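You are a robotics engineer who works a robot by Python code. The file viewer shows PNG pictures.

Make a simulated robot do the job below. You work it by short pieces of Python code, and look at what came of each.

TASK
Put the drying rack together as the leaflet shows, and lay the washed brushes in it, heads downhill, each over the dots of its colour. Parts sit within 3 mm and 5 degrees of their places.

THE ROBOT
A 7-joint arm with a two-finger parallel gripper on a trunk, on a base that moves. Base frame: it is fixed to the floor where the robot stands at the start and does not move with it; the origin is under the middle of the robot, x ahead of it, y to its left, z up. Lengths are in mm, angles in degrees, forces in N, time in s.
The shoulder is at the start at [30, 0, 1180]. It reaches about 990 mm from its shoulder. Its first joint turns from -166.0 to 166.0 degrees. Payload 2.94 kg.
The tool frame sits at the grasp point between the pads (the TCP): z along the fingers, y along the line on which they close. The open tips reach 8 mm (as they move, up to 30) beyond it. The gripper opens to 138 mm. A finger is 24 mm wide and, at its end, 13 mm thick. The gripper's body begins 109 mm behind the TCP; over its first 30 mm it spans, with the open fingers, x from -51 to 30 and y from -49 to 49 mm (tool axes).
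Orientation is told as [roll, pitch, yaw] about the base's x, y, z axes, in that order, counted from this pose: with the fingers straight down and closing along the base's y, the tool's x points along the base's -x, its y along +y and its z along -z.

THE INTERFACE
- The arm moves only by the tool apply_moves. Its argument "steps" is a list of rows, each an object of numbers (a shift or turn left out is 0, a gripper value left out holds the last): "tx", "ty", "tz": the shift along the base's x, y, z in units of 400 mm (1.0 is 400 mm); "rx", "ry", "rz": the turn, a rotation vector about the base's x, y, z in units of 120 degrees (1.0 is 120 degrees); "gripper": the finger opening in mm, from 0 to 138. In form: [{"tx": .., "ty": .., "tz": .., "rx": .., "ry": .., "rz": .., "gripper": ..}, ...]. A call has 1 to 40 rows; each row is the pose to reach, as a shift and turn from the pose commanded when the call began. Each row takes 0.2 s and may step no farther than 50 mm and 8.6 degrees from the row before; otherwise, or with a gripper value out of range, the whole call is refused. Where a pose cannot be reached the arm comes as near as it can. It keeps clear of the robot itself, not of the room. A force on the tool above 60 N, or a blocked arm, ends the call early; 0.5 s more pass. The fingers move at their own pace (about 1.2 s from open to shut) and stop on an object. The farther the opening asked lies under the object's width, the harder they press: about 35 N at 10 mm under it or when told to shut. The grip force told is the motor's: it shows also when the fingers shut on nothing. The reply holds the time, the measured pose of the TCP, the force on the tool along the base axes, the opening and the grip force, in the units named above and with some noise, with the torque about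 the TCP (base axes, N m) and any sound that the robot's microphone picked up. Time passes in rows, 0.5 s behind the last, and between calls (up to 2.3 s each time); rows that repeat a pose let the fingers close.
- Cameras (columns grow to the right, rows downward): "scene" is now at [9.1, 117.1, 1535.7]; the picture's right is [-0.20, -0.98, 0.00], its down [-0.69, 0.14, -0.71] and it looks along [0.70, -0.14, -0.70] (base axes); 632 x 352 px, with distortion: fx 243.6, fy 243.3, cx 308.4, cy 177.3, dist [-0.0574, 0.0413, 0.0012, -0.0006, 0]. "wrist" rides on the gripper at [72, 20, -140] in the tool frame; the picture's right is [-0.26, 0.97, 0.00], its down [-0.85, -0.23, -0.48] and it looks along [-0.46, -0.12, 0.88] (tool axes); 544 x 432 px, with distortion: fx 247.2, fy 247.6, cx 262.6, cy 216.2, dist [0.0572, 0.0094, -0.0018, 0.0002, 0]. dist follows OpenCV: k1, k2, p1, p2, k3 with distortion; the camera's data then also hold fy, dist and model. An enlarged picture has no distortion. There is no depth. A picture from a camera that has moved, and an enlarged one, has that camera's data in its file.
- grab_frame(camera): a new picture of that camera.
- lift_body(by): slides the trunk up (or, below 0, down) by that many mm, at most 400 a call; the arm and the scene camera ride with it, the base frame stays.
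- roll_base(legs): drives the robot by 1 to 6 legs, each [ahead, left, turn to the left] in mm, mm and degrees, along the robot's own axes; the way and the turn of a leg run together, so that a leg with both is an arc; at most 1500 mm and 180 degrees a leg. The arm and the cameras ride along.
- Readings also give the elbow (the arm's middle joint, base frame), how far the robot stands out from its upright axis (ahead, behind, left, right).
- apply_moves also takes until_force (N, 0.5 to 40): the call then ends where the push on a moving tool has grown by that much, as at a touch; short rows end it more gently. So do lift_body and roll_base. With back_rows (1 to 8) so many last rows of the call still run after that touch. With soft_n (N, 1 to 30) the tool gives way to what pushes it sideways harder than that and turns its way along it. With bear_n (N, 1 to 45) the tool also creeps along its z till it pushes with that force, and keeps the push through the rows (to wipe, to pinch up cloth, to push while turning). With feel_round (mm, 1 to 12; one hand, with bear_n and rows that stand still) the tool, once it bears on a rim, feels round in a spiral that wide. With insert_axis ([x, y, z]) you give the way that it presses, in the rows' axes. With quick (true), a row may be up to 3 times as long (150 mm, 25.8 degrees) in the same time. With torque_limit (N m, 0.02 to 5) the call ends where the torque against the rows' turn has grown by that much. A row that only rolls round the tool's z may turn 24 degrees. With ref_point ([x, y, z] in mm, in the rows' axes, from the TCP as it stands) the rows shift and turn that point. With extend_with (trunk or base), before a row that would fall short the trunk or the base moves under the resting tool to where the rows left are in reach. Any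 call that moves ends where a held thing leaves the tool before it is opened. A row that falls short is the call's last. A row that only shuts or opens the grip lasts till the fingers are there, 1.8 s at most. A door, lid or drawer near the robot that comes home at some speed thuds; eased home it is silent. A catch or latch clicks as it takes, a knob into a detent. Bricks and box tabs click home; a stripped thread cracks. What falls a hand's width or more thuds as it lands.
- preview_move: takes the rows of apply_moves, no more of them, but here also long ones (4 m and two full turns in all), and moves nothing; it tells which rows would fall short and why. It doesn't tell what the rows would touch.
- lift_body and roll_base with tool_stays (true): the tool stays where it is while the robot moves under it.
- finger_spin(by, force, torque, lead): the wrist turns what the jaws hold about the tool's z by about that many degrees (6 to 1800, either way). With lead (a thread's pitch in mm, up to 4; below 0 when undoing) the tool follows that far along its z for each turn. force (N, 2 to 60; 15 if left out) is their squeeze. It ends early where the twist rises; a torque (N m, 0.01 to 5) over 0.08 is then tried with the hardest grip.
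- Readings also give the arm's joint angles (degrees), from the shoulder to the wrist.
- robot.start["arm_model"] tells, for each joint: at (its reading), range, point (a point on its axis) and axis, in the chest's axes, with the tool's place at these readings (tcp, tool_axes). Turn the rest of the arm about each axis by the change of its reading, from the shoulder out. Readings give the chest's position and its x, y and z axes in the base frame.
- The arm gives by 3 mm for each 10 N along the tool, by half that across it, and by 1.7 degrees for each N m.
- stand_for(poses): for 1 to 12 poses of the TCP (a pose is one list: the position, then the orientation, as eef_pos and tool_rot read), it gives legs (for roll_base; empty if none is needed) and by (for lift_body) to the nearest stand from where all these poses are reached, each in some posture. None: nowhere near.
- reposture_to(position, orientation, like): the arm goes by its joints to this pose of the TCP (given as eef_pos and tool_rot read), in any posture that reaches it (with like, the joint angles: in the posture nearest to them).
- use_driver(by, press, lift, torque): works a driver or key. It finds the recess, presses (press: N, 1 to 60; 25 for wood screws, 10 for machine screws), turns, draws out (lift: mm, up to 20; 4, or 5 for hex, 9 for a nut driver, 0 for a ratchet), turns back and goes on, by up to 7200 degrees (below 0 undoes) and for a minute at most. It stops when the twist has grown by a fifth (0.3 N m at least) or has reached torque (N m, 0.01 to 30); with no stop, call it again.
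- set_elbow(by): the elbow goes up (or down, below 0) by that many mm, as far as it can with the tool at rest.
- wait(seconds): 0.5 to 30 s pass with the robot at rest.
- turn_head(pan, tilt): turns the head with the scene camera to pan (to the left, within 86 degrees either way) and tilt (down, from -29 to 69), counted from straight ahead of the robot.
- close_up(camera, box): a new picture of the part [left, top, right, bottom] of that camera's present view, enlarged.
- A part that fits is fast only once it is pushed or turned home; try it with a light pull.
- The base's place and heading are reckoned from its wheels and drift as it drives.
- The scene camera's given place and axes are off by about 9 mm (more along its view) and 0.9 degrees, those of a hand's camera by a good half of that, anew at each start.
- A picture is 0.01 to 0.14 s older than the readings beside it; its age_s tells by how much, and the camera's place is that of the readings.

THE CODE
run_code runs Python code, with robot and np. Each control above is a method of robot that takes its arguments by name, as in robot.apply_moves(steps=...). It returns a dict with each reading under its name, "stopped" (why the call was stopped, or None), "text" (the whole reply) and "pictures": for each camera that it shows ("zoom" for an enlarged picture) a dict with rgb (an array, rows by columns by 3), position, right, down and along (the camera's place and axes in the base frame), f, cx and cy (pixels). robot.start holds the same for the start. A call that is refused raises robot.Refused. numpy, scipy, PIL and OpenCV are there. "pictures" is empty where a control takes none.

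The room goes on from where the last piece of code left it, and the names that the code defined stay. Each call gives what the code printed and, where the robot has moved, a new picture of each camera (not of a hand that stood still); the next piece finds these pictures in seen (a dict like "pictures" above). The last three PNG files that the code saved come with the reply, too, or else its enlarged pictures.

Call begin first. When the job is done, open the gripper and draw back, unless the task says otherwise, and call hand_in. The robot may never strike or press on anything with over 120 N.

Request:
begin()

```text
The code runs in /workdir/runs/start0.
time: 0.0
eef_pos: [412.0, 133.1, 1168.3]
tool_rot: [0.0, 0.0, -0.1]
contact_force: [-0.1, 0.9, -0.2]
ft_torque: [0.0, 0.0, -0.01]
grip_width: 138.3
gripper_force: 0.0
joint angles: [-31.6, 5.2, -13.3, 106.4, 1.3, 68.5, 17.9]
elbow: [89.8, 29.7, 1532.9]
trunk travel left (down, up): [-400.0, 54.0]
robot x, y, heading: [-1.5, 1.1, 0.0]
stands out: [463.0, 283.0, 283.0, 283.0]
chest position: [-0.5, 0.7, 1179.9]
chest axes: [[1.0, 0.0, 0.0], [0.0, 1.0, 0.0], [0.0, 0.0, 1.0]]
head pan, tilt: [-11.4, 44.4]
at 0 s; pictures: scene, wrist
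```

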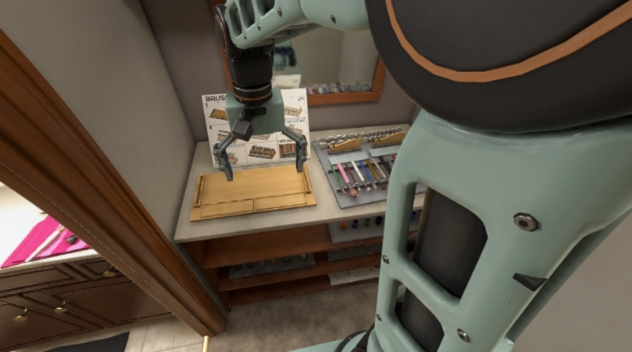

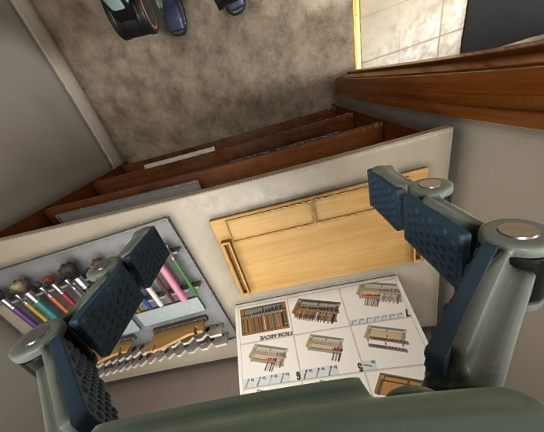

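```python
print(robot.start.keys())
print(robot.start['arm_model'])
for k,v in robot.start['pictures'].items():
    print(k,{a:b for a,b in v.items() if a!='rgb'})
r=robot.close_up(camera='scene',box=[190,80,330,180])
r=robot.close_up(camera='wrist',box=[230,265,430,410])
r=robot.close_up(camera='scene',box=[300,110,430,220])
print(r['text'])
```

```text
dict_keys(['stopped', 'text', 'time', 'eef_pos', 'tool_rot', 'contact_force', 'ft_torque', 'grip_width', 'gripper_force', 'joint angles', 'elbow', 'trunk travel left (down, up)', 'robot x, y, heading', 'stands out', 'chest position', 'chest axes', 'head pan, tilt', 'pictures', 'arm_model'])
{'at': [-31.57, 5.2, -13.25, 106.45, 1.29, 68.5, 17.9], 'range': [[-164.0, 164.0], [-84.0, 118.0], [-147.0, 147.0], [2.0, 147.0], [-164.0, 164.0], [-115.0, 115.0], [-172.0, 172.0]], 'point': [[30.0, 0.0, -140.0], [30.0, 0.0, 0.0], [38.3, 5.1, 107.6], [90.1, 27.8, 355.5], [201.0, 64.4, 346.3], [411.7, 132.4, 259.0], [411.7, 132.4, 189.0]], 'axis': [[0.0, 0.0, -1.0], [-0.5236, 0.852, 0.0], [0.0772, 0.0474, 0.9959], [-0.3151, 0.9488, -0.0208], [0.8854, 0.286, -0.3665], [-0.3073, 0.9516, 0.0001], [0.0, 0.0001, -1.0]], 'slides': [False, False, False, False, False, False, False], 'tcp': [411.7, 132.4, -13.0], 'tool_axes': [[-1.0, 0.0, 0.0], [0.0, 1.0, 0.0001], [0.0, 0.0001, -1.0]]}
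scene {'position': array([   9.1,  117.1, 1535.7]), 'right': array([-0.1971, -0.9804,  0.    ]), 'down': array([-0.6863,  0.138 , -0.7141]), 'along': array([ 0.7001, -0.1407, -0.7   ]), 'f': 243.6, 'cx': 308.4, 'cy': 177.3, 'fy': 243.3, 'dist': array([-0.0574,  0.0413,  0.0012, -0.0006,  0.    ]), 'model': 'radial', 'age_s': 0.018}
wrist {'position': array([ 339.6,  151.2, 1305.1]), 'right': array([2.619e-01, 9.651e-01, 3.000e-04]), 'down': array([ 0.8498, -0.2307,  0.4741]), 'along': array([ 0.4576, -0.1239, -0.8805]), 'f': 247.2, 'cx': 262.6, 'cy': 216.2, 'fy': 247.6, 'dist': array([ 0.0572,  0.0094, -0.0018,  0.0002,  0.    ]), 'model': 'radial', 'age_s': 0.035}
3.14 times; it has an f, cx and cy of its own
at 0 s; pictures: 002_zoom.png, 003_zoom.png, 004_zoom.png
```

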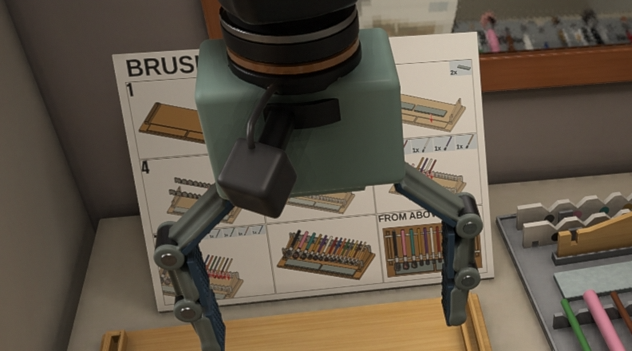

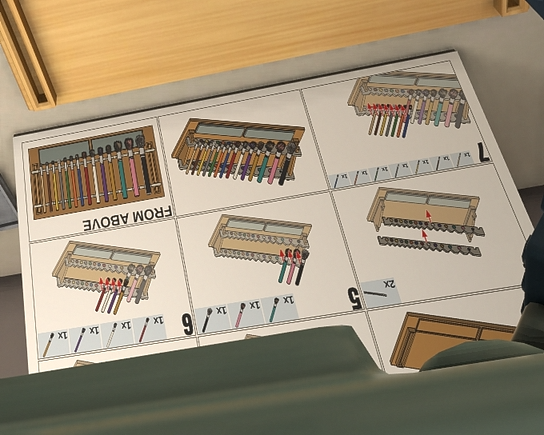

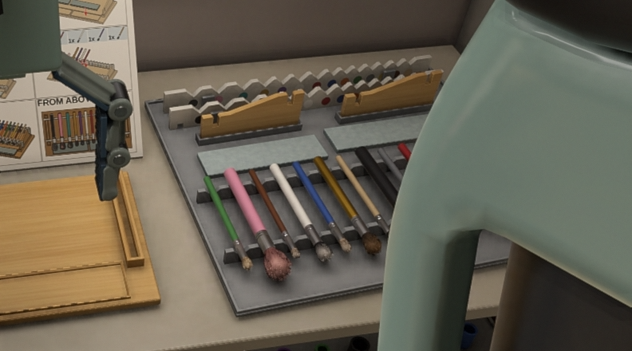

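```python
import numpy as np, cv2, json, pickle, os
from PIL import Image, ImageDraw
from scipy.spatial.transform import Rotation as Rot
np.set_printoptions(precision=1,suppress=True,linewidth=160)
R0=np.diag([-1.,1,-1])
def rpy2R(rpy): return Rot.from_euler('xyz',rpy,degrees=True).as_matrix()@R0
def R2rpy(R): return Rot.from_matrix(R@R0.T).as_euler('xyz',degrees=True)
def camR(p): return np.stack([p['right'],p['down'],p['along']],1)
def Kof(p): return np.array([[p['f'],0,p['cx']],[0,p.get('fy',p['f']),p['cy']],[0,0,1.]])
def ray(p,u,v):
    d=p.get('dist',None)
    if d is None: d=np.zeros(5)
    x=cv2.undistortPointsIter(np.array([[[u,v]]],float),Kof(p),np.array(d,float),None,None,(3,50,1e-9))[0,0]
    r=camR(p)@np.array([x[0],x[1],1.]); return r/np.linalg.norm(r)
def proj(p,X):
    X=np.atleast_2d(np.array(X,float))
    c=(X-p['position'])@camR(p)
    d=p.get('dist',None)
    if d is None: d=np.zeros(5)
    uv,_=cv2.projectPoints(c.reshape(-1,1,3),np.zeros(3),np.zeros(3),Kof(p),np.array(d,float))
    return uv[:,0]
def onz(p,u,v,z):
    r=ray(p,u,v); return p['position']+r*(z-p['position'][2])/r[2]
def tri(obs):
    A=np.zeros((3,3));b=np.zeros(3)
    for p,u,v in obs:
        r=ray(p,u,v);M=np.eye(3)-np.outer(r,r);A+=M;b+=M@p['position']
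    X=np.linalg.solve(A,b)
    res=[np.linalg.norm(np.cross(ray(p,u,v),X-p['position'])) for p,u,v in obs]
    return X,np.array(res)
S=robot.start['pictures']['scene'];W=robot.start['pictures']['wrist']
print(tri([(S,190,221),(W,428,167)]))
print(tri([(S,316,205),(W,210,220)]))
print(tri([(S,174,241),(W,453,127)]))
print(tri([(S,341,208),(W,168,216)]))
print(tri([(S,309,157),(W,236,306)]))
print(os.getcwd(), os.listdir('.'))
```

```text
(array([559.9, 413.6, 851. ]), array([5.8, 5.8]))
(array([558.7, -23.3, 840.7]), array([2.4, 2.4]))
(array([508.4, 466.9, 822.7]), array([6.3, 6.3]))
(array([ 529.7, -109.2,  835.8]), array([0.8, 0.8]))
(array([802.4, -44.3, 861.7]), array([2.3, 2.3]))
/workdir/runs/start0 ['now.json', '.link', '.new', '.mark', '.shown', 'printed.txt', 'pics']
at 0 s; pictures: none, as the robot has not moved
```

```python
last={'r':robot.start}
def upd(r):
    if 'eef_pos' in r: last['r']=r
    return r
def pose():
    r=last['r']; return np.array(r['eef_pos'],float), rpy2R(r['tool_rot'])
def brief(r):
    print('t',r.get('time'),'pos',r['eef_pos'],'rot',r['tool_rot'],'F',r['contact_force'],'T',r['ft_torque'],'w',r['grip_width'],'gf',r['gripper_force'],'stop',r['stopped'])
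def mkrow(d,rv,g=None):
    row=dict(tx=d[0]/400,ty=d[1]/400,tz=d[2]/400,rx=rv[0]/120,ry=rv[1]/120,rz=rv[2]/120)
    row={k:float(v) for k,v in row.items()}
    if g is not None: row['gripper']=float(g)
    return row
def plan(d,rv=(0,0,0),g=None,step=35,ang=6,hold=1,ease=True):
    d=np.array(d,float);rv=np.array(rv,float)
    n=max(1,int(np.ceil(max(np.linalg.norm(d)/step,np.linalg.norm(rv)/ang))))
    fr=list(np.arange(1,n+1)/n)
    if ease and n>=2:
        fr=[0.4/n]+fr[:-1]+[1-0.4/n,1.0]
    return [mkrow(d*f,rv*f,g) for f in fr]+[mkrow(d,rv,g)]*hold
def rel(d,rv=(0,0,0),g=None,step=35,ang=6,hold=1,quiet=False,**kw):
    rows=plan(d,rv,g,step,ang,hold,ease='until_force' not in kw)
    if len(rows)>40:
        k=int(np.ceil(len(rows)/34))
        for i in range(k):
            r=rel(np.array(d)/k,np.array(rv)/k,g,step,ang,hold if i==k-1 else 0,quiet=True,**kw)
            if r['stopped']: break
    else:
        r=upd(robot.apply_moves(steps=rows,**kw))
    if not quiet: brief(r)
    return r
def delta(pos,R=None):
    p,Rc=pose()
    d=np.array(pos,float)-p
    rv=np.zeros(3) if R is None else Rot.from_matrix(R@Rc.T).as_rotvec(degrees=True)
    return d,rv
def goto(pos,R=None,g=None,**kw):
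    if R is not None and np.shape(R)==(3,): R=rpy2R(R)
    d,rv=delta(pos,R)
    return rel(d,rv,g,**kw)
def prev(pos,R=None):
    if R is not None and np.shape(R)==(3,): R=rpy2R(R)
    d,rv=delta(pos,R)
    r=robot.preview_move(steps=plan(d,rv,step=50,ang=10,hold=0,ease=False)[:40]);print(r['text']);return r
def save(img,name):
    Image.fromarray(np.asarray(img).astype(np.uint8)).save(name)
def grab(cam):
    r=robot.grab_frame(camera=cam);return r['pictures'][cam]
def zoom(cam,box):
    r=robot.close_up(camera=cam,box=[int(b) for b in box]);return r['pictures']['zoom']
prev([640,170,1130],[0,-25,15])
```

```text
every row is in reach
at 0 s; pictures: scene, wrist
```

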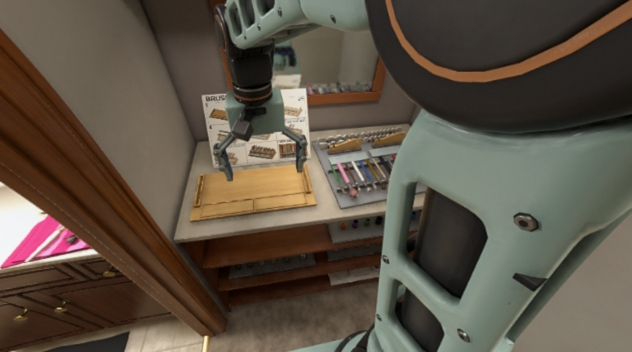

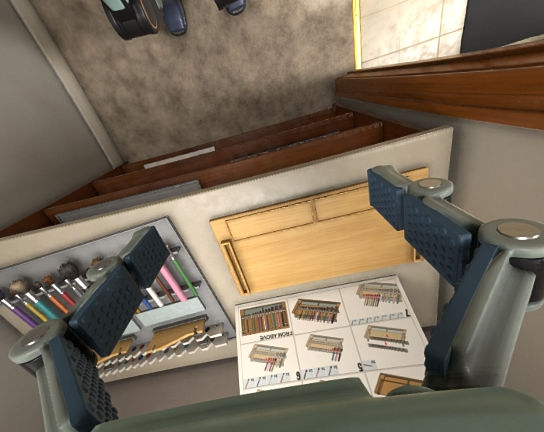

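```python
r=goto([600,190,1130],[0,-25,15]);print(r['joint angles'],r['elbow'])
```

```text
t 2.2 pos [599.9, 189.8, 1128.3] rot [0.0, -25.2, 15.1] F [-0.3, 0.6, 0.1] T [0.02, -0.01, 0.03] w 138.3 gf 0.0 stop None
[-26.9, 20.8, -9.6, 96.8, 3.1, 37.6, 1.5] [172.8, 66.3, 1504.8]
at 2 s; pictures: scene, wrist
```

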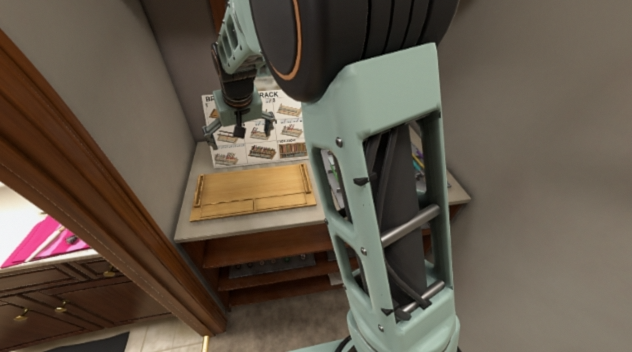

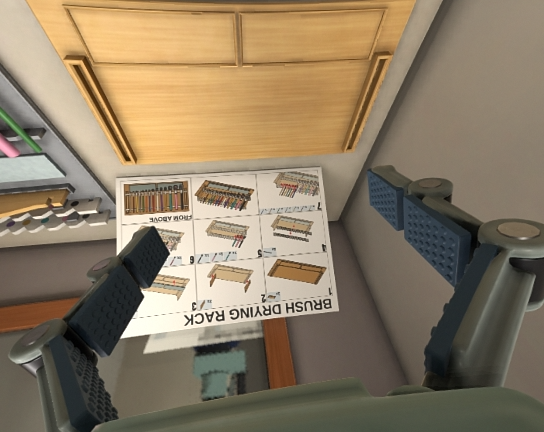

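```python
W1=seen['wrist'];S1=seen['scene']
print(tri([(S1,201,95),(W1,339,309)]))
print(tri([(S1,213,168),(W1,323,167)]))
print(tri([(W,236,306),(W1,116,178)]))
print(tri([(W,396,275),(W1,323,167)]))
def zsave(cam,box,name,rot=True,scale=2):
    z=zoom(cam,box)
    im=z['rgb']
    if rot: im=im[::-1,::-1]
    im=cv2.resize(np.ascontiguousarray(im),None,fx=scale,fy=scale,interpolation=cv2.INTER_CUBIC)
    save(im,name);return z
z=zsave('wrist',[110,160,345,345],'a.png')
```

```text
(array([1048.1,  375.6, 1070.8]), array([5.5, 5.5]))
(array([816.4, 354.5, 855.4]), array([6.5, 6.5]))
(array([804.5, -45. , 858.7]), array([1.5, 1.5]))
(array([843.6, 363.5, 818.3]), array([1.7, 1.7]))
at 2 s; pictures: a.png
```

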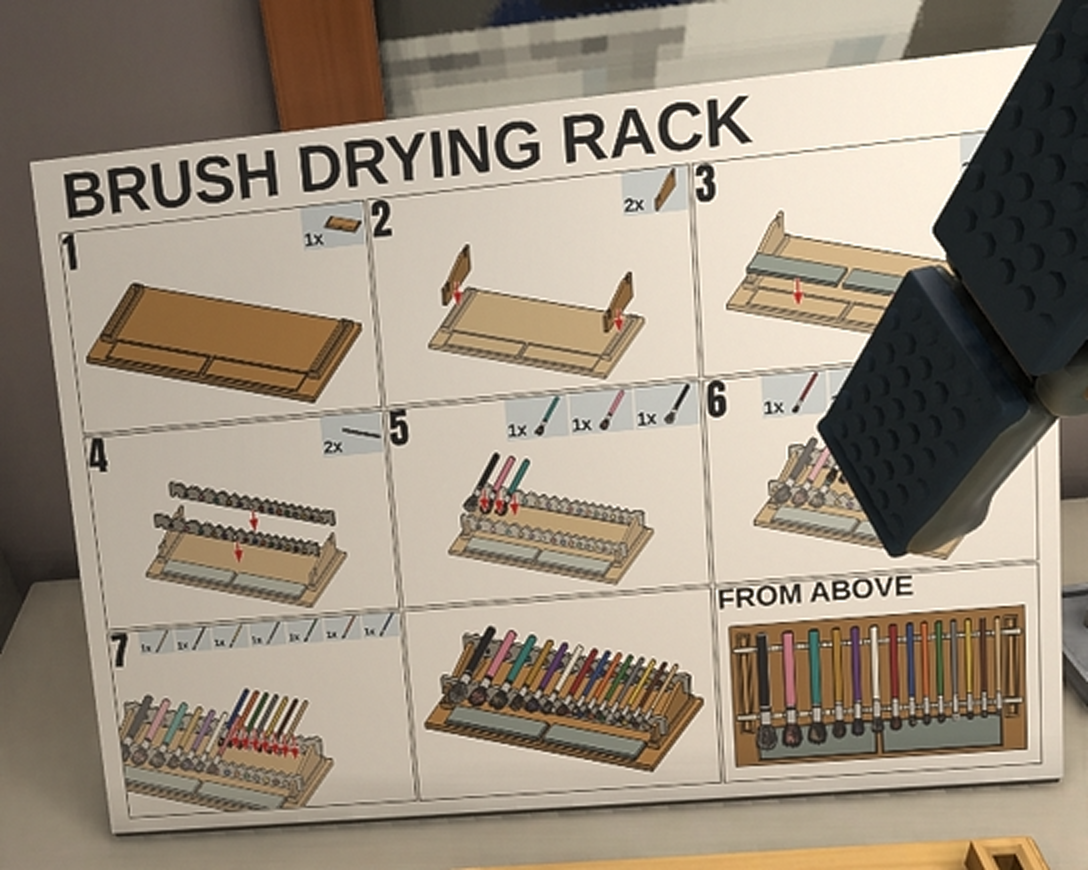

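```python
r=goto([770,110,1110],[0,-22,15]);print(r['joint angles'],r['elbow'])
```

```text
t 4.5 pos [770.2, 109.2, 1110.7] rot [0.0, -21.8, 15.2] F [0.0, -0.4, 0.5] T [0.02, 0.0, -0.01] w 138.3 gf 0.1 stop None
[-10.0, 49.8, -6.2, 49.7, 9.1, 59.3, -11.5] [323.8, 46.9, 1385.0]
at 4 s; pictures: scene, wrist
```

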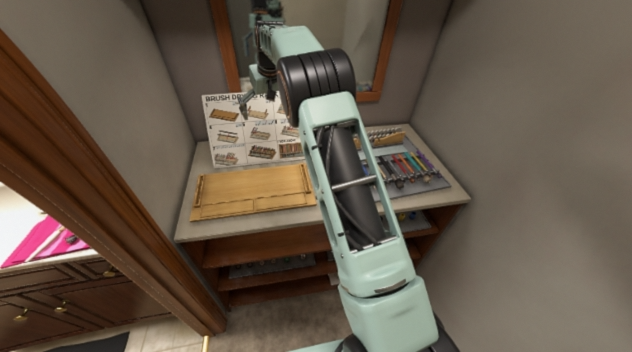

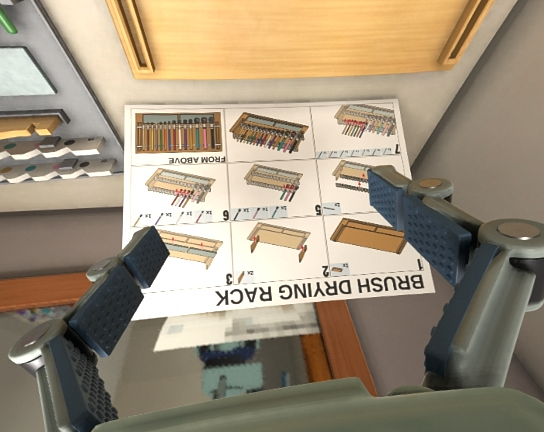

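```python
W2=seen['wrist']
z=zsave('wrist',[130,97,226,170],'a.png')
z=zsave('wrist',[222,97,318,170],'b.png')
z=zsave('wrist',[228,212,330,290],'c.png')
```

```text
at 4 s; pictures: a.png, b.png, c.png
```

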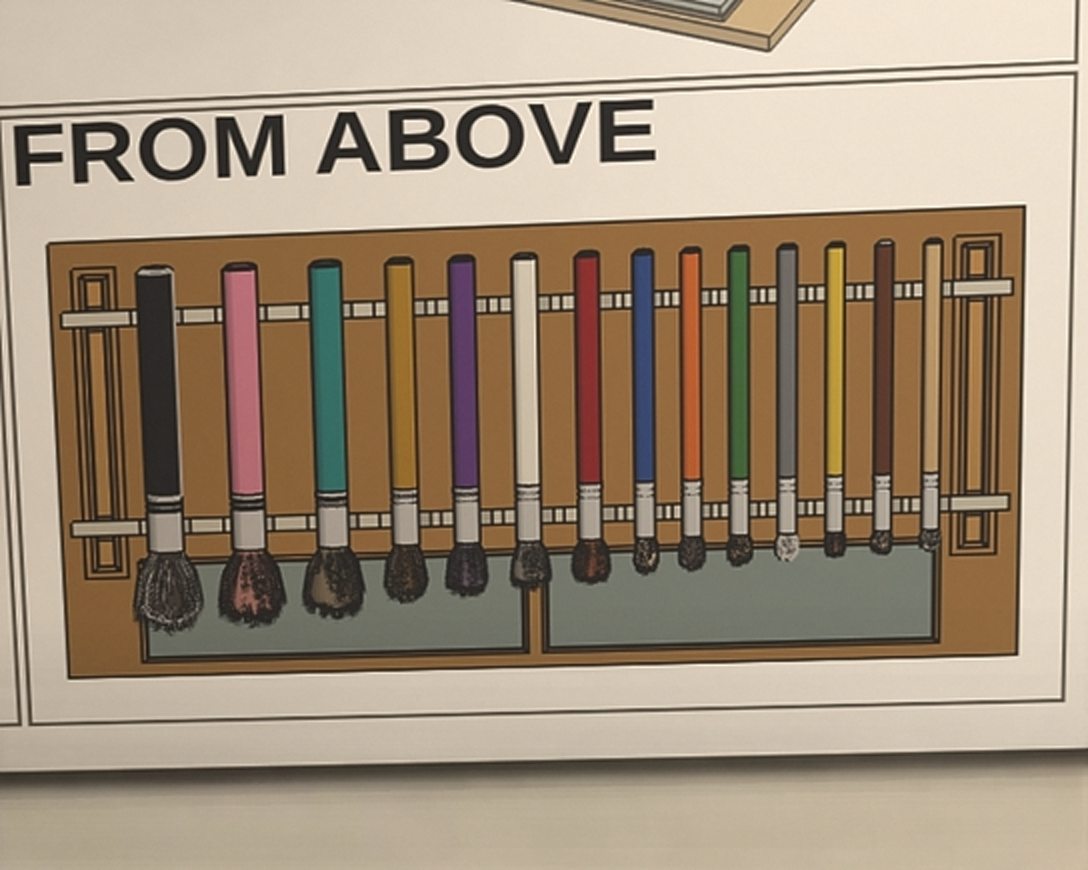

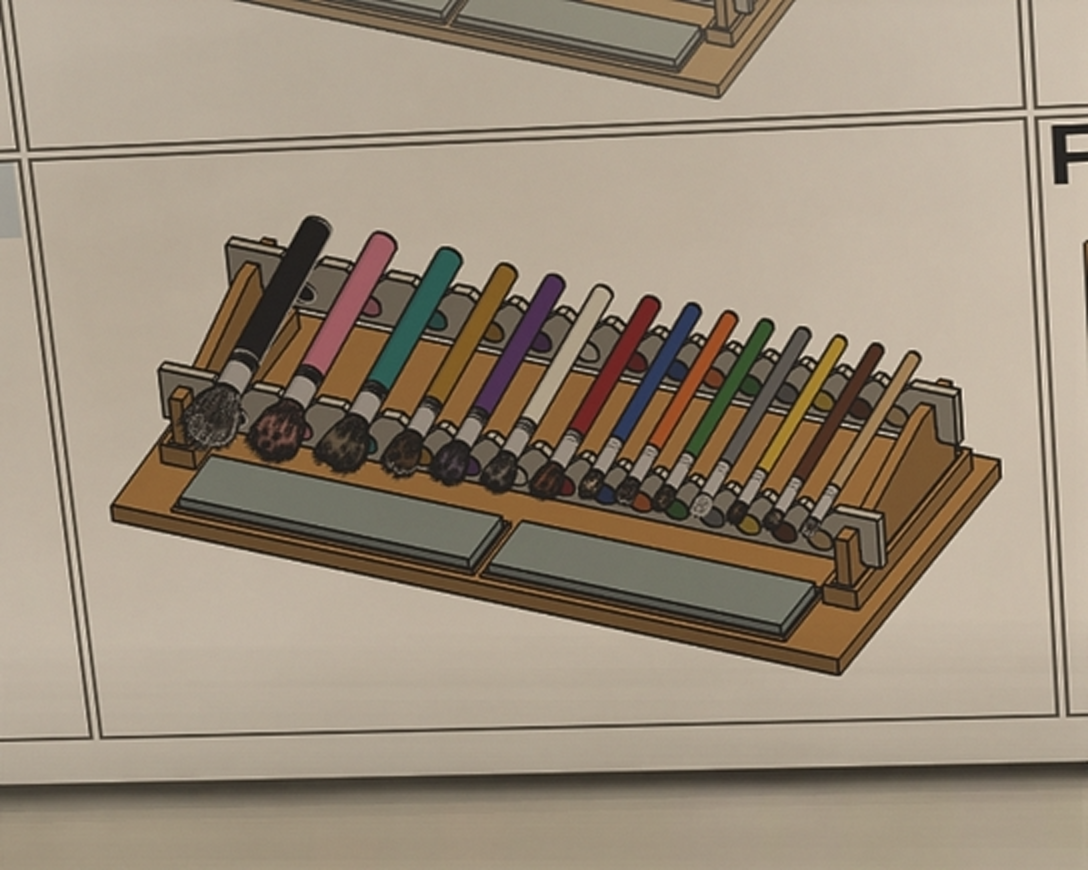

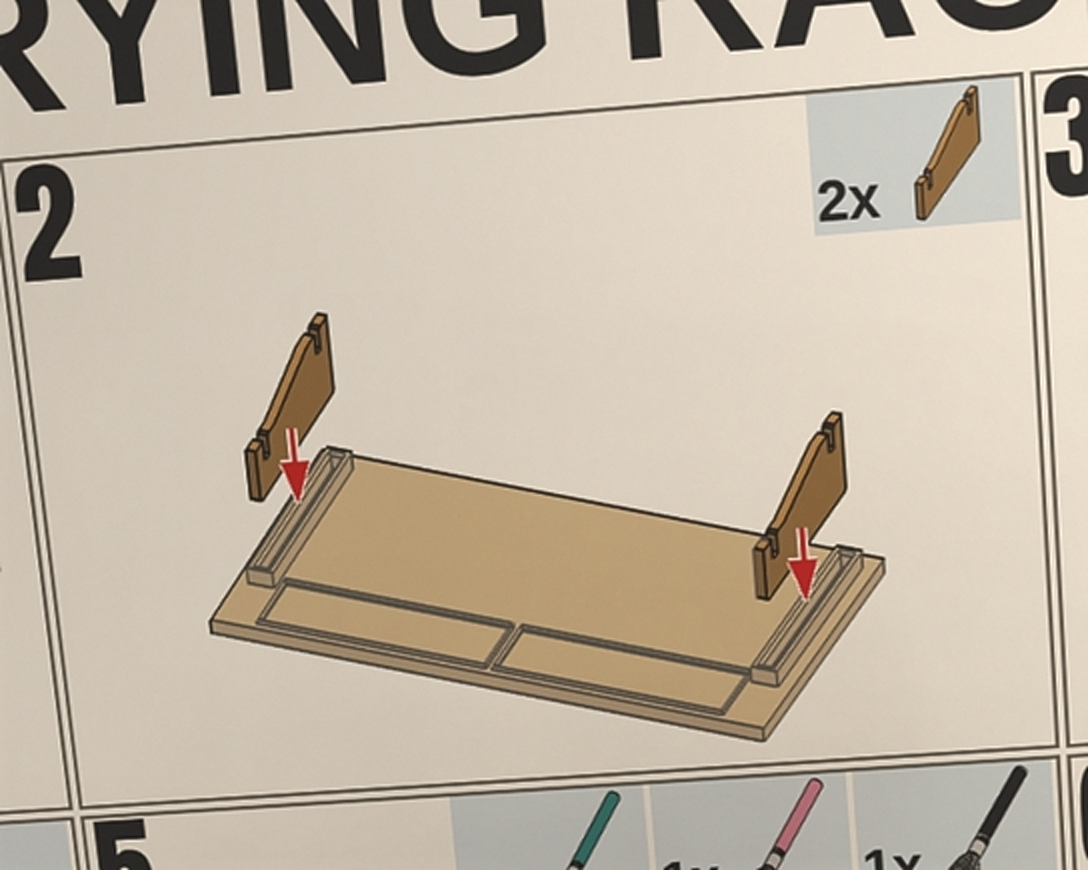

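```python
z=zsave('wrist',[135,215,237,295],'a.png')
z=zsave('wrist',[225,152,323,228],'b.png')
z=zsave('wrist',[128,155,230,232],'c.png')
```

```text
at 4 s; pictures: a.png, b.png, c.png
```

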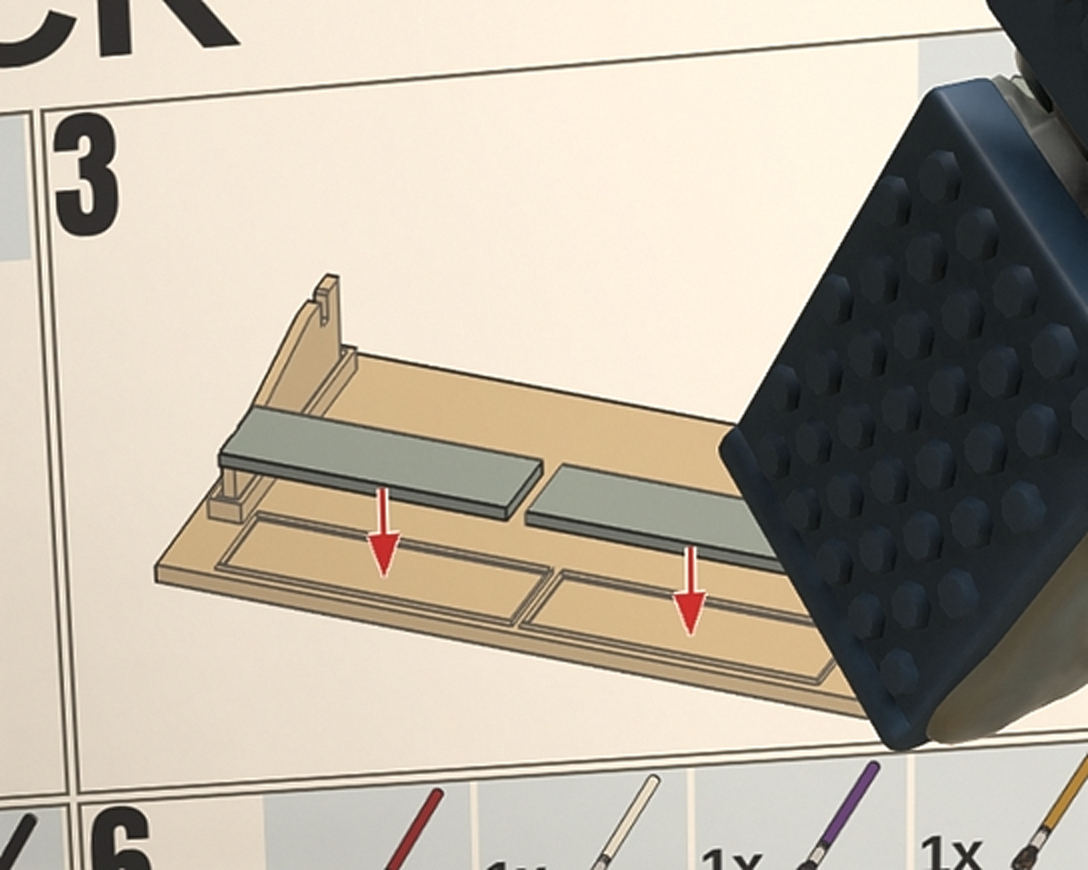

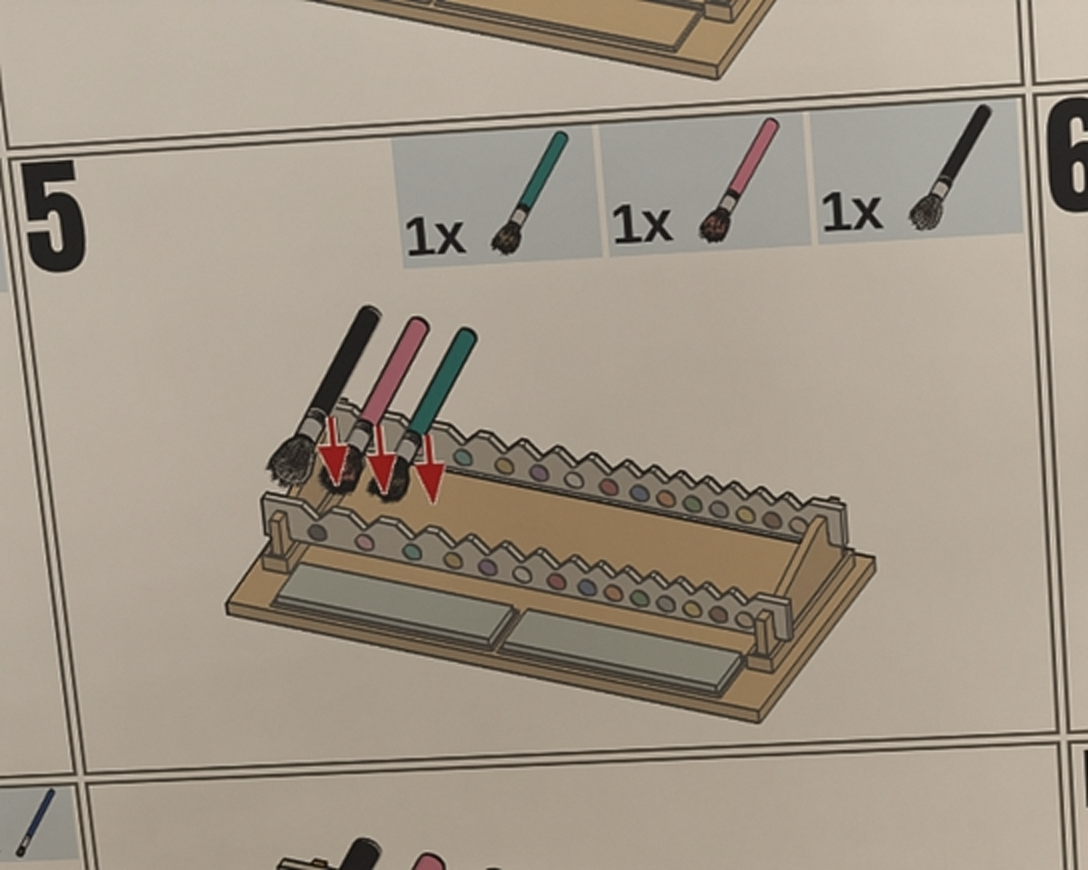

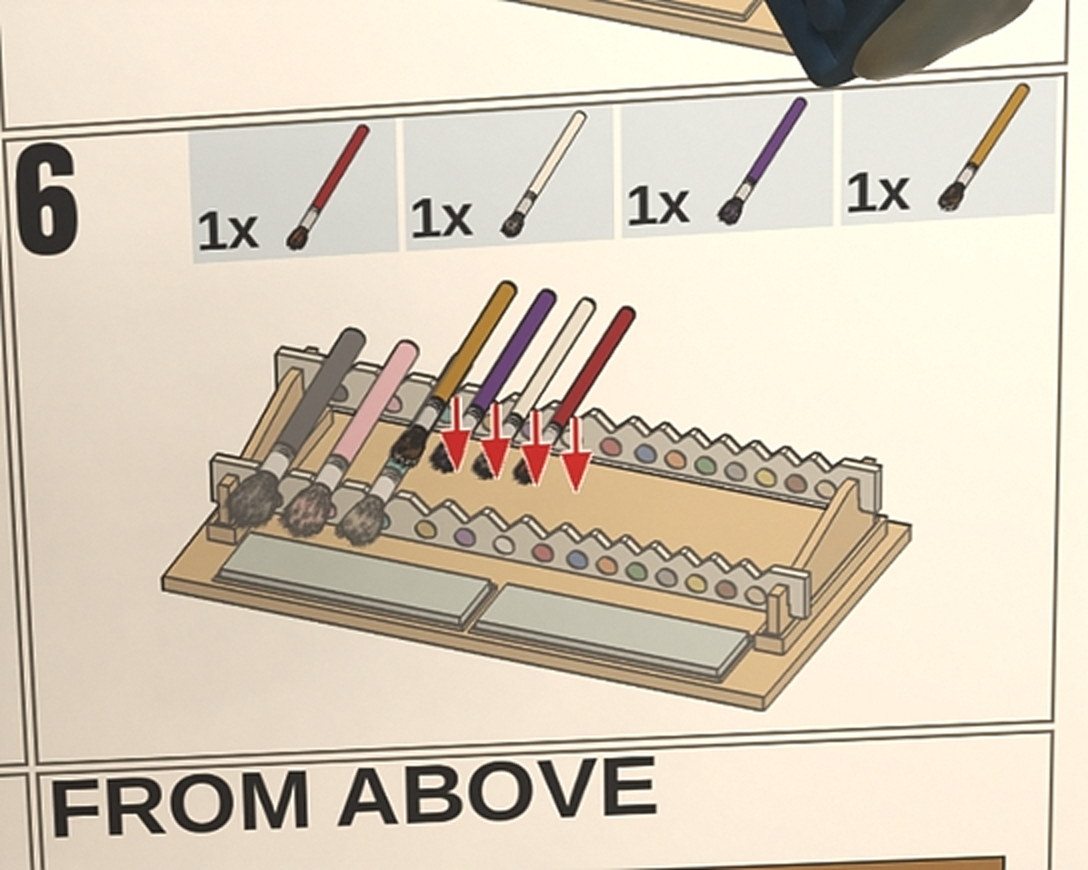

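```python
r=goto([770,220,1110],[0,-22,15])
Wn=grab('wrist');
P4=onz(W2,360,180,940);P7=onz(W2,360,128,890)
uv=proj(Wn,[P4,P7]);print(uv)
u,v=uv[0];z=zsave('wrist',[u-52,v-36,u+48,v+44],'a.png')
u,v=uv[1];z=zsave('wrist',[u-50,v-38,u+46,v+38],'b.png')
```

```text
t 6.3 pos [769.9, 219.6, 1109.5] rot [0.0, -21.8, 14.8] F [-0.8, 0.7, 0.3] T [0.02, -0.02, 0.03] w 138.3 gf 0.1 stop None
[[289.7 185.1]
 [286.6 132.2]]
at 6 s; pictures: scene, wrist, a.png, b.png
```

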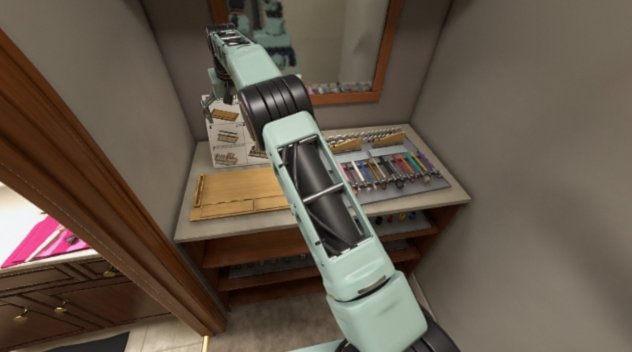

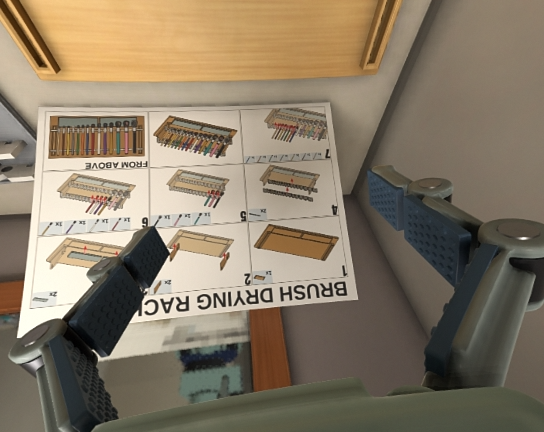

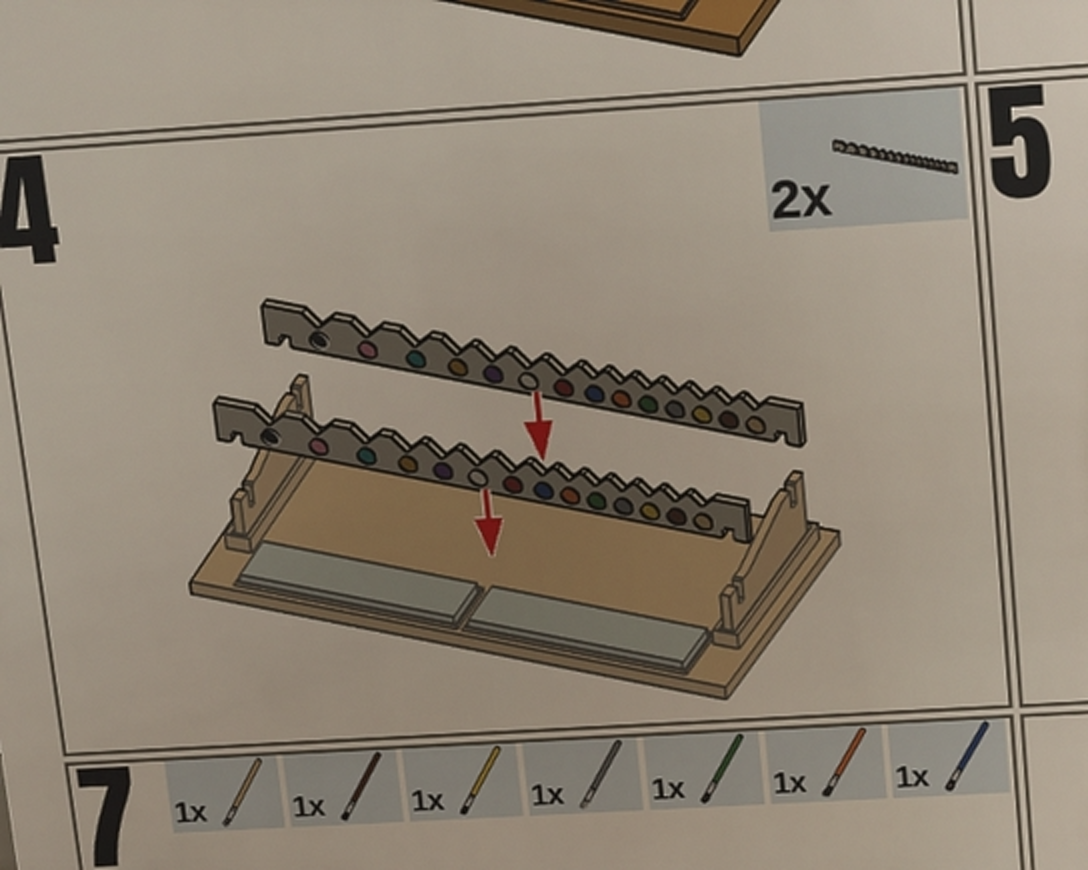

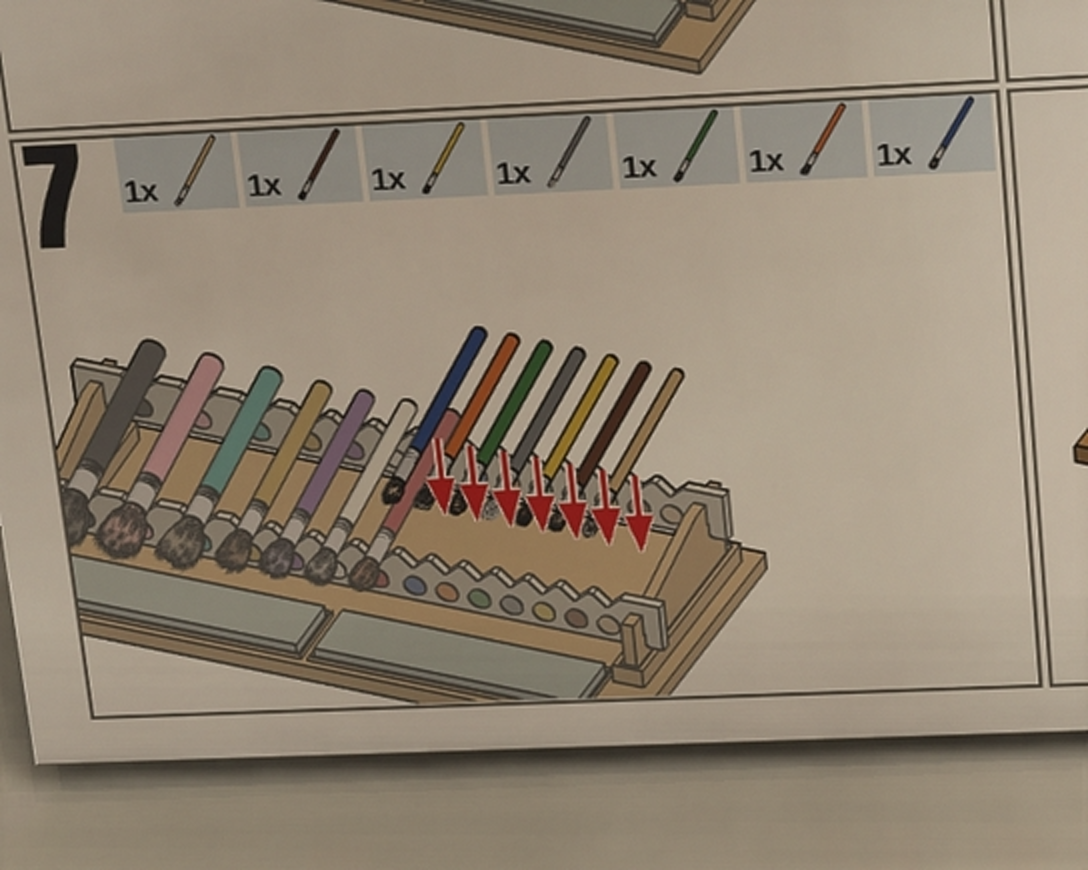

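```python
z=zsave('scene',[320,115,460,210],'a.png',rot=False)
r=goto([690,-300,1030],[0,0,15]);print(r['joint angles'],r['elbow'])
```

```text
t 9.9 pos [696.1, -248.3, 1036.8] rot [0.2, -2.4, 15.1] F [-0.2, 0.6, -0.9] T [0.03, -0.01, 0.02] w 138.3 gf 0.0 stop None
[20.1, 73.4, -7.8, 12.4, 9.0, 92.4, -36.8] [357.9, -126.6, 1247.7]
at 10 s; pictures: scene, wrist, a.png
```

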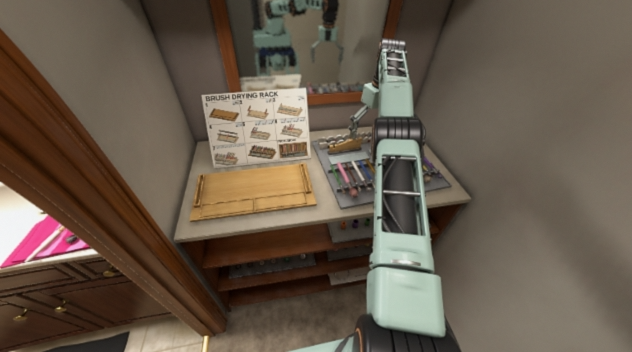

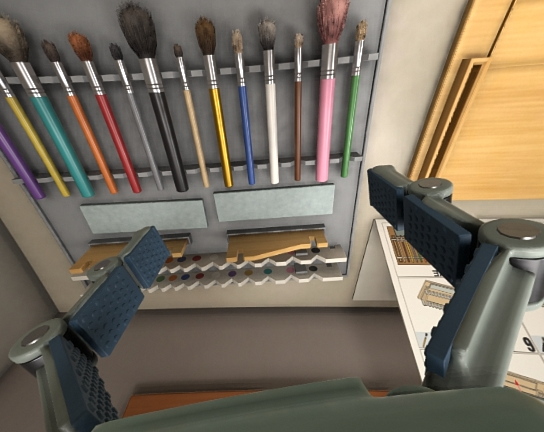

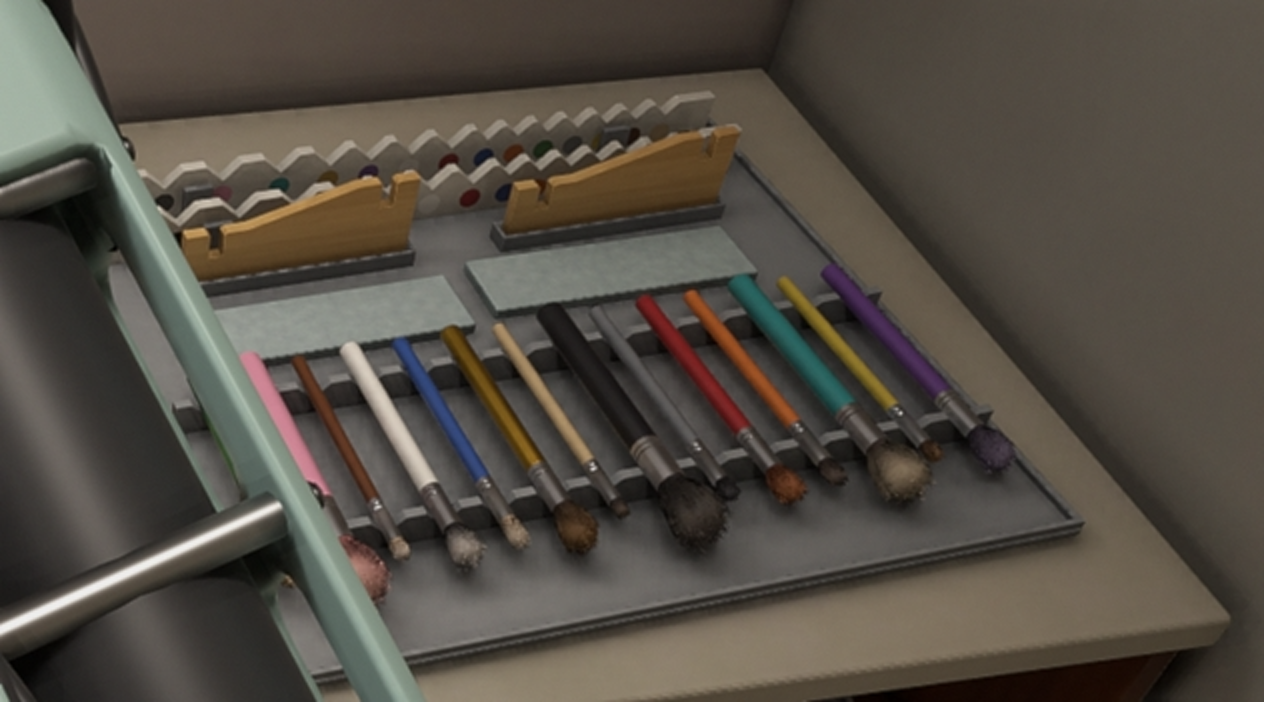

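```python
print(last['r']['text'])
W3=seen['wrist']
r=goto([520,-150,1080],[0,0,15]);print(r['joint angles'],r['elbow'])
r=goto([520,-150,1080],[0,0,15])
r=upd(robot.turn_head(pan=10,tilt=62))
```

```text
time: 9.9
eef_pos: [696.1, -248.3, 1036.8]
tool_rot: [0.2, -2.4, 15.1]
contact_force: [-0.2, 0.6, -0.9]
ft_torque: [0.03, -0.01, 0.02]
grip_width: 138.3
gripper_force: 0.0
joint angles: [20.1, 73.4, -7.8, 12.4, 9.0, 92.4, -36.8]
elbow: [357.9, -126.6, 1247.7]
out of reach, approached as far as the arm can: row 16 (row 16: the arm is stretched; short by 18.0 mm and 1.0 degrees)
joints allow a turn about the tool's z of: [210.0, -130.0]
trunk travel left (down, up): [-400.0, 54.0]
robot x, y, heading: [-1.5, 1.1, 0.0]
stands out: [744.0, 283.0, 283.0, 340.0]
chest position: [0.8, 0.2, 1178.7]
chest axes: [[1.0, 0.0, -0.0003], [0.0, 1.0, 0.0002], [0.0003, -0.0002, 1.0]]
head pan, tilt: [-11.4, 44.4]
t 12.1 pos [519.7, -151.1, 1080.1] rot [-0.1, -0.1, 14.8] F [0.7, -0.6, -1.1] T [0.05, 0.02, -0.02] w 138.3 gf 0.0 stop None
[8.4, 26.3, -11.6, 92.6, 5.8, 61.5, -36.5] [215.7, -36.2, 1485.8]
t 12.6 pos [520.3, -150.6, 1080.6] rot [-0.1, -0.1, 14.8] F [-0.7, 0.6, -0.4] T [-0.03, -0.05, 0.04] w 138.3 gf 0.1 stop None
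at 14 s; pictures: scene, wrist
```

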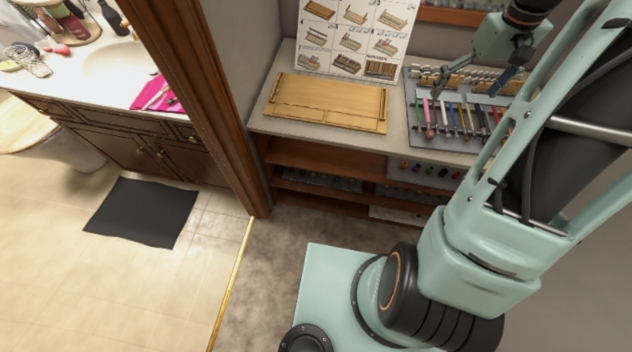

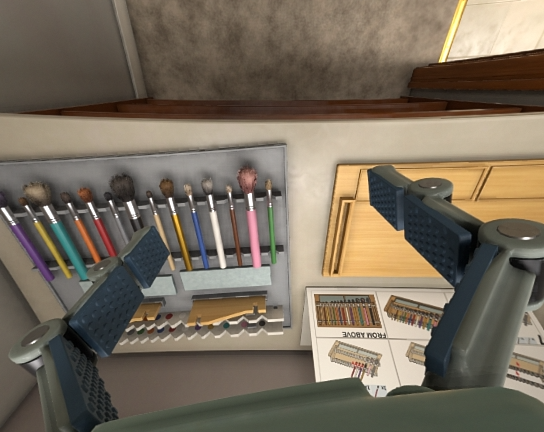

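```python
W4=seen['wrist'];S4=seen['scene']
print('pink end',tri([(W3,322,181),(W4,255,267)]))
print('pad corner',tri([(W3,334,183),(W4,270,266)]))
print('tray corner',tri([(W3,348,277),(W4,290,326)]))
print('rail end',tri([(W3,338,280),(W4,282,332)]))
print('purple end',tri([(W3,40,196),(W4,50,279)]))
print('base corner',tri([(W1,66,56),(W3,490,58)]))
for uv in [(0,114),(150,116),(272,117),(400,118),(540,118)]:
    print(onz(W4,*uv,840),onz(W4,*uv,850))
print('floor',[onz(W4,*uv,0) for uv in [(145,98),(270,98),(405,97),(415,68),(120,0)]])
print('floor',[onz(S4,*uv,0) for uv in [(268,217),(275,205),(400,224),(253,217)]])
```

```text
pink end (array([ 744. , -166.4,  865.7]), array([0.4, 0.4]))
pad corner (array([ 759. , -140.1,  842.3]), array([3.1, 3.1]))
tray corner (array([944.6, -89.4, 836. ]), array([1.3, 1.3]))
rail end (array([ 940.2, -110.7,  851.4]), array([1.6, 1.6]))
purple end (array([ 763.9, -533.8,  867.5]), array([0.3, 0.3]))
base corner (array([614. , -14.1, 860.1]), array([1.9, 1.9]))
[ 494.5 -504.5  840. ] [ 493.2 -495.2  850. ]
[ 491.1 -309.4  840. ] [ 489.9 -305.2  850. ]
[ 491.8 -137.3  840. ] [ 490.5 -137.7  850. ]
[496.6  42.6 840. ] [495.3  37.5 850. ]
[504.8 222.9 840. ] [503.2 213.1 850. ]
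floor [array([ 521.6, -665. ,    0. ]), array([ 518.5, -118.8,    0. ]), array([527.6, 465.8,   0. ]), array([424.5, 473.9,   0. ]), array([ 212.6, -669.9,    0. ])]
floor [array([449.4, 494. ,   0. ]), array([538.4, 468.9,   0. ]), array([ 549.3, -352.6,    0. ]), array([432.2, 590.1,   0. ])]
at 14 s; pictures: none, as the robot has not moved
```

```python
r=upd(robot.roll_base(legs=[[170,-80,0]]));print(r['text'])
r=upd(robot.turn_head(pan=0,tilt=60))
```

```text
time: 15.7
eef_pos: [697.3, -229.0, 1080.7]
tool_rot: [0.0, 0.3, 15.6]
contact_force: [-0.3, 0.2, -0.5]
ft_torque: [0.01, 0.01, -0.04]
grip_width: 138.3
gripper_force: 0.0
joint angles: [8.2, 26.6, -11.5, 92.0, 5.5, 62.1, -36.5]
elbow: [391.1, -116.2, 1484.7]
trunk travel left (down, up): [-401.0, 53.0]
robot x, y, heading: [176.3, -78.6, 0.4]
stands out: [575.0, 283.0, 283.0, 283.0]
chest position: [174.7, -82.0, 1180.6]
chest axes: [[1.0, 0.0051, -0.0003], [-0.0051, 1.0, 0.0001], [0.0003, -0.0001, 1.0]]
head pan, tilt: [10.0, 62.0]
at 17 s; pictures: scene, wrist
```

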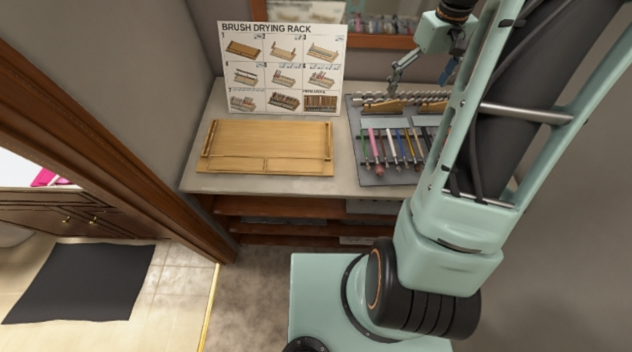

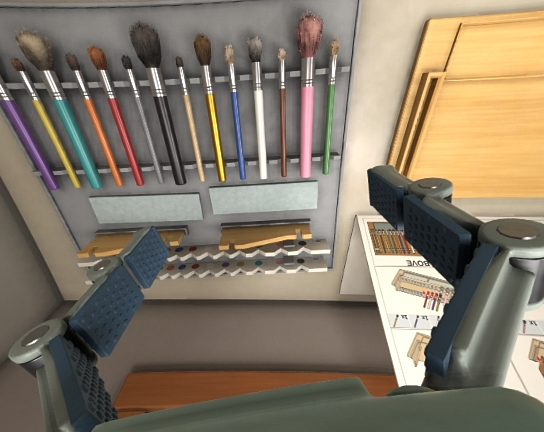

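```python
np.set_printoptions(precision=4)
for i in range(4):
    r=robot.grab_frame(camera='wrist');p=r['pictures']['wrist'];print(p['position'],p['right'],p['along'],list(r.keys()))
for i in range(4):
    r=upd(robot.wait(seconds=0.5));print(r['eef_pos'],r['tool_rot'],r['joint angles'],r['contact_force'],r['chest position'])
    p=grab('wrist');print(p['position'],p['right'],p['along'])
z=zoom('wrist',[0,0,544,432]) if False else zoom('wrist',[136,108,408,324])
print({a:b for a,b in z.items() if a!='rgb'},z['rgb'].shape)
np.set_printoptions(precision=1)
```

```text
[ 622.6 -229.8 1218.6] [-0.0072  1.     -0.0049] [ 0.4724 -0.0009 -0.8813] ['stopped', 'text', 'taken', 'pictures']
[ 622.6 -229.8 1218.6] [-0.0072  1.     -0.0049] [ 0.4724 -0.0009 -0.8813] ['stopped', 'text', 'taken', 'pictures']
[ 622.6 -229.8 1218.6] [-0.0072  1.     -0.0049] [ 0.4724 -0.0009 -0.8813] ['stopped', 'text', 'taken', 'pictures']
[ 622.6 -229.8 1218.6] [-0.0072  1.     -0.0049] [ 0.4724 -0.0009 -0.8813] ['stopped', 'text', 'taken', 'pictures']
[697.7, -229.2, 1080.9] [0.0, 0.3, 15.6] [8.2, 26.6, -11.5, 92.0, 5.5, 62.1, -36.5] [0.3, 0.0, 0.2] [175.1, -82.2, 1180.6]
[ 622.5 -229.8 1218.6] [-0.0072  1.     -0.0049] [ 0.4724 -0.0009 -0.8813]
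[697.7, -229.2, 1080.9] [0.0, 0.3, 15.6] [8.2, 26.6, -11.5, 92.0, 5.5, 62.1, -36.5] [0.2, -0.3, 0.0] [175.1, -82.2, 1180.6]
[ 622.5 -229.8 1218.6] [-0.0072  1.     -0.0049] [ 0.4725 -0.0009 -0.8813]
[697.7, -229.1, 1080.9] [0.0, 0.3, 15.6] [8.2, 26.6, -11.5, 92.0, 5.5, 62.1, -36.5] [0.7, 0.3, -0.3] [175.1, -82.2, 1180.6]
[ 622.6 -229.8 1218.6] [-0.0072  1.     -0.0049] [ 0.4725 -0.0009 -0.8813]
[697.7, -229.2, 1080.9] [0.0, 0.3, 15.6] [8.2, 26.6, -11.5, 92.0, 5.5, 62.1, -36.5] [0.6, 1.3, -0.7] [175.1, -82.2, 1180.6]
[ 622.6 -229.8 1218.6] [-0.0072  1.     -0.0049] [ 0.4724 -0.0009 -0.8813]
{'position': array([ 622.6, -229.8, 1218.6]), 'right': array([-0.0072,  1.    , -0.0049]), 'down': array([0.8813, 0.0088, 0.4724]), 'along': array([ 0.4724, -0.0009, -0.8813]), 'f': 503.3, 'cx': 253.9, 'cy': 217.4, 'age_s': 0.026} (435, 544, 3)
at 19 s; pictures: scene, wrist, 045_zoom.png
```

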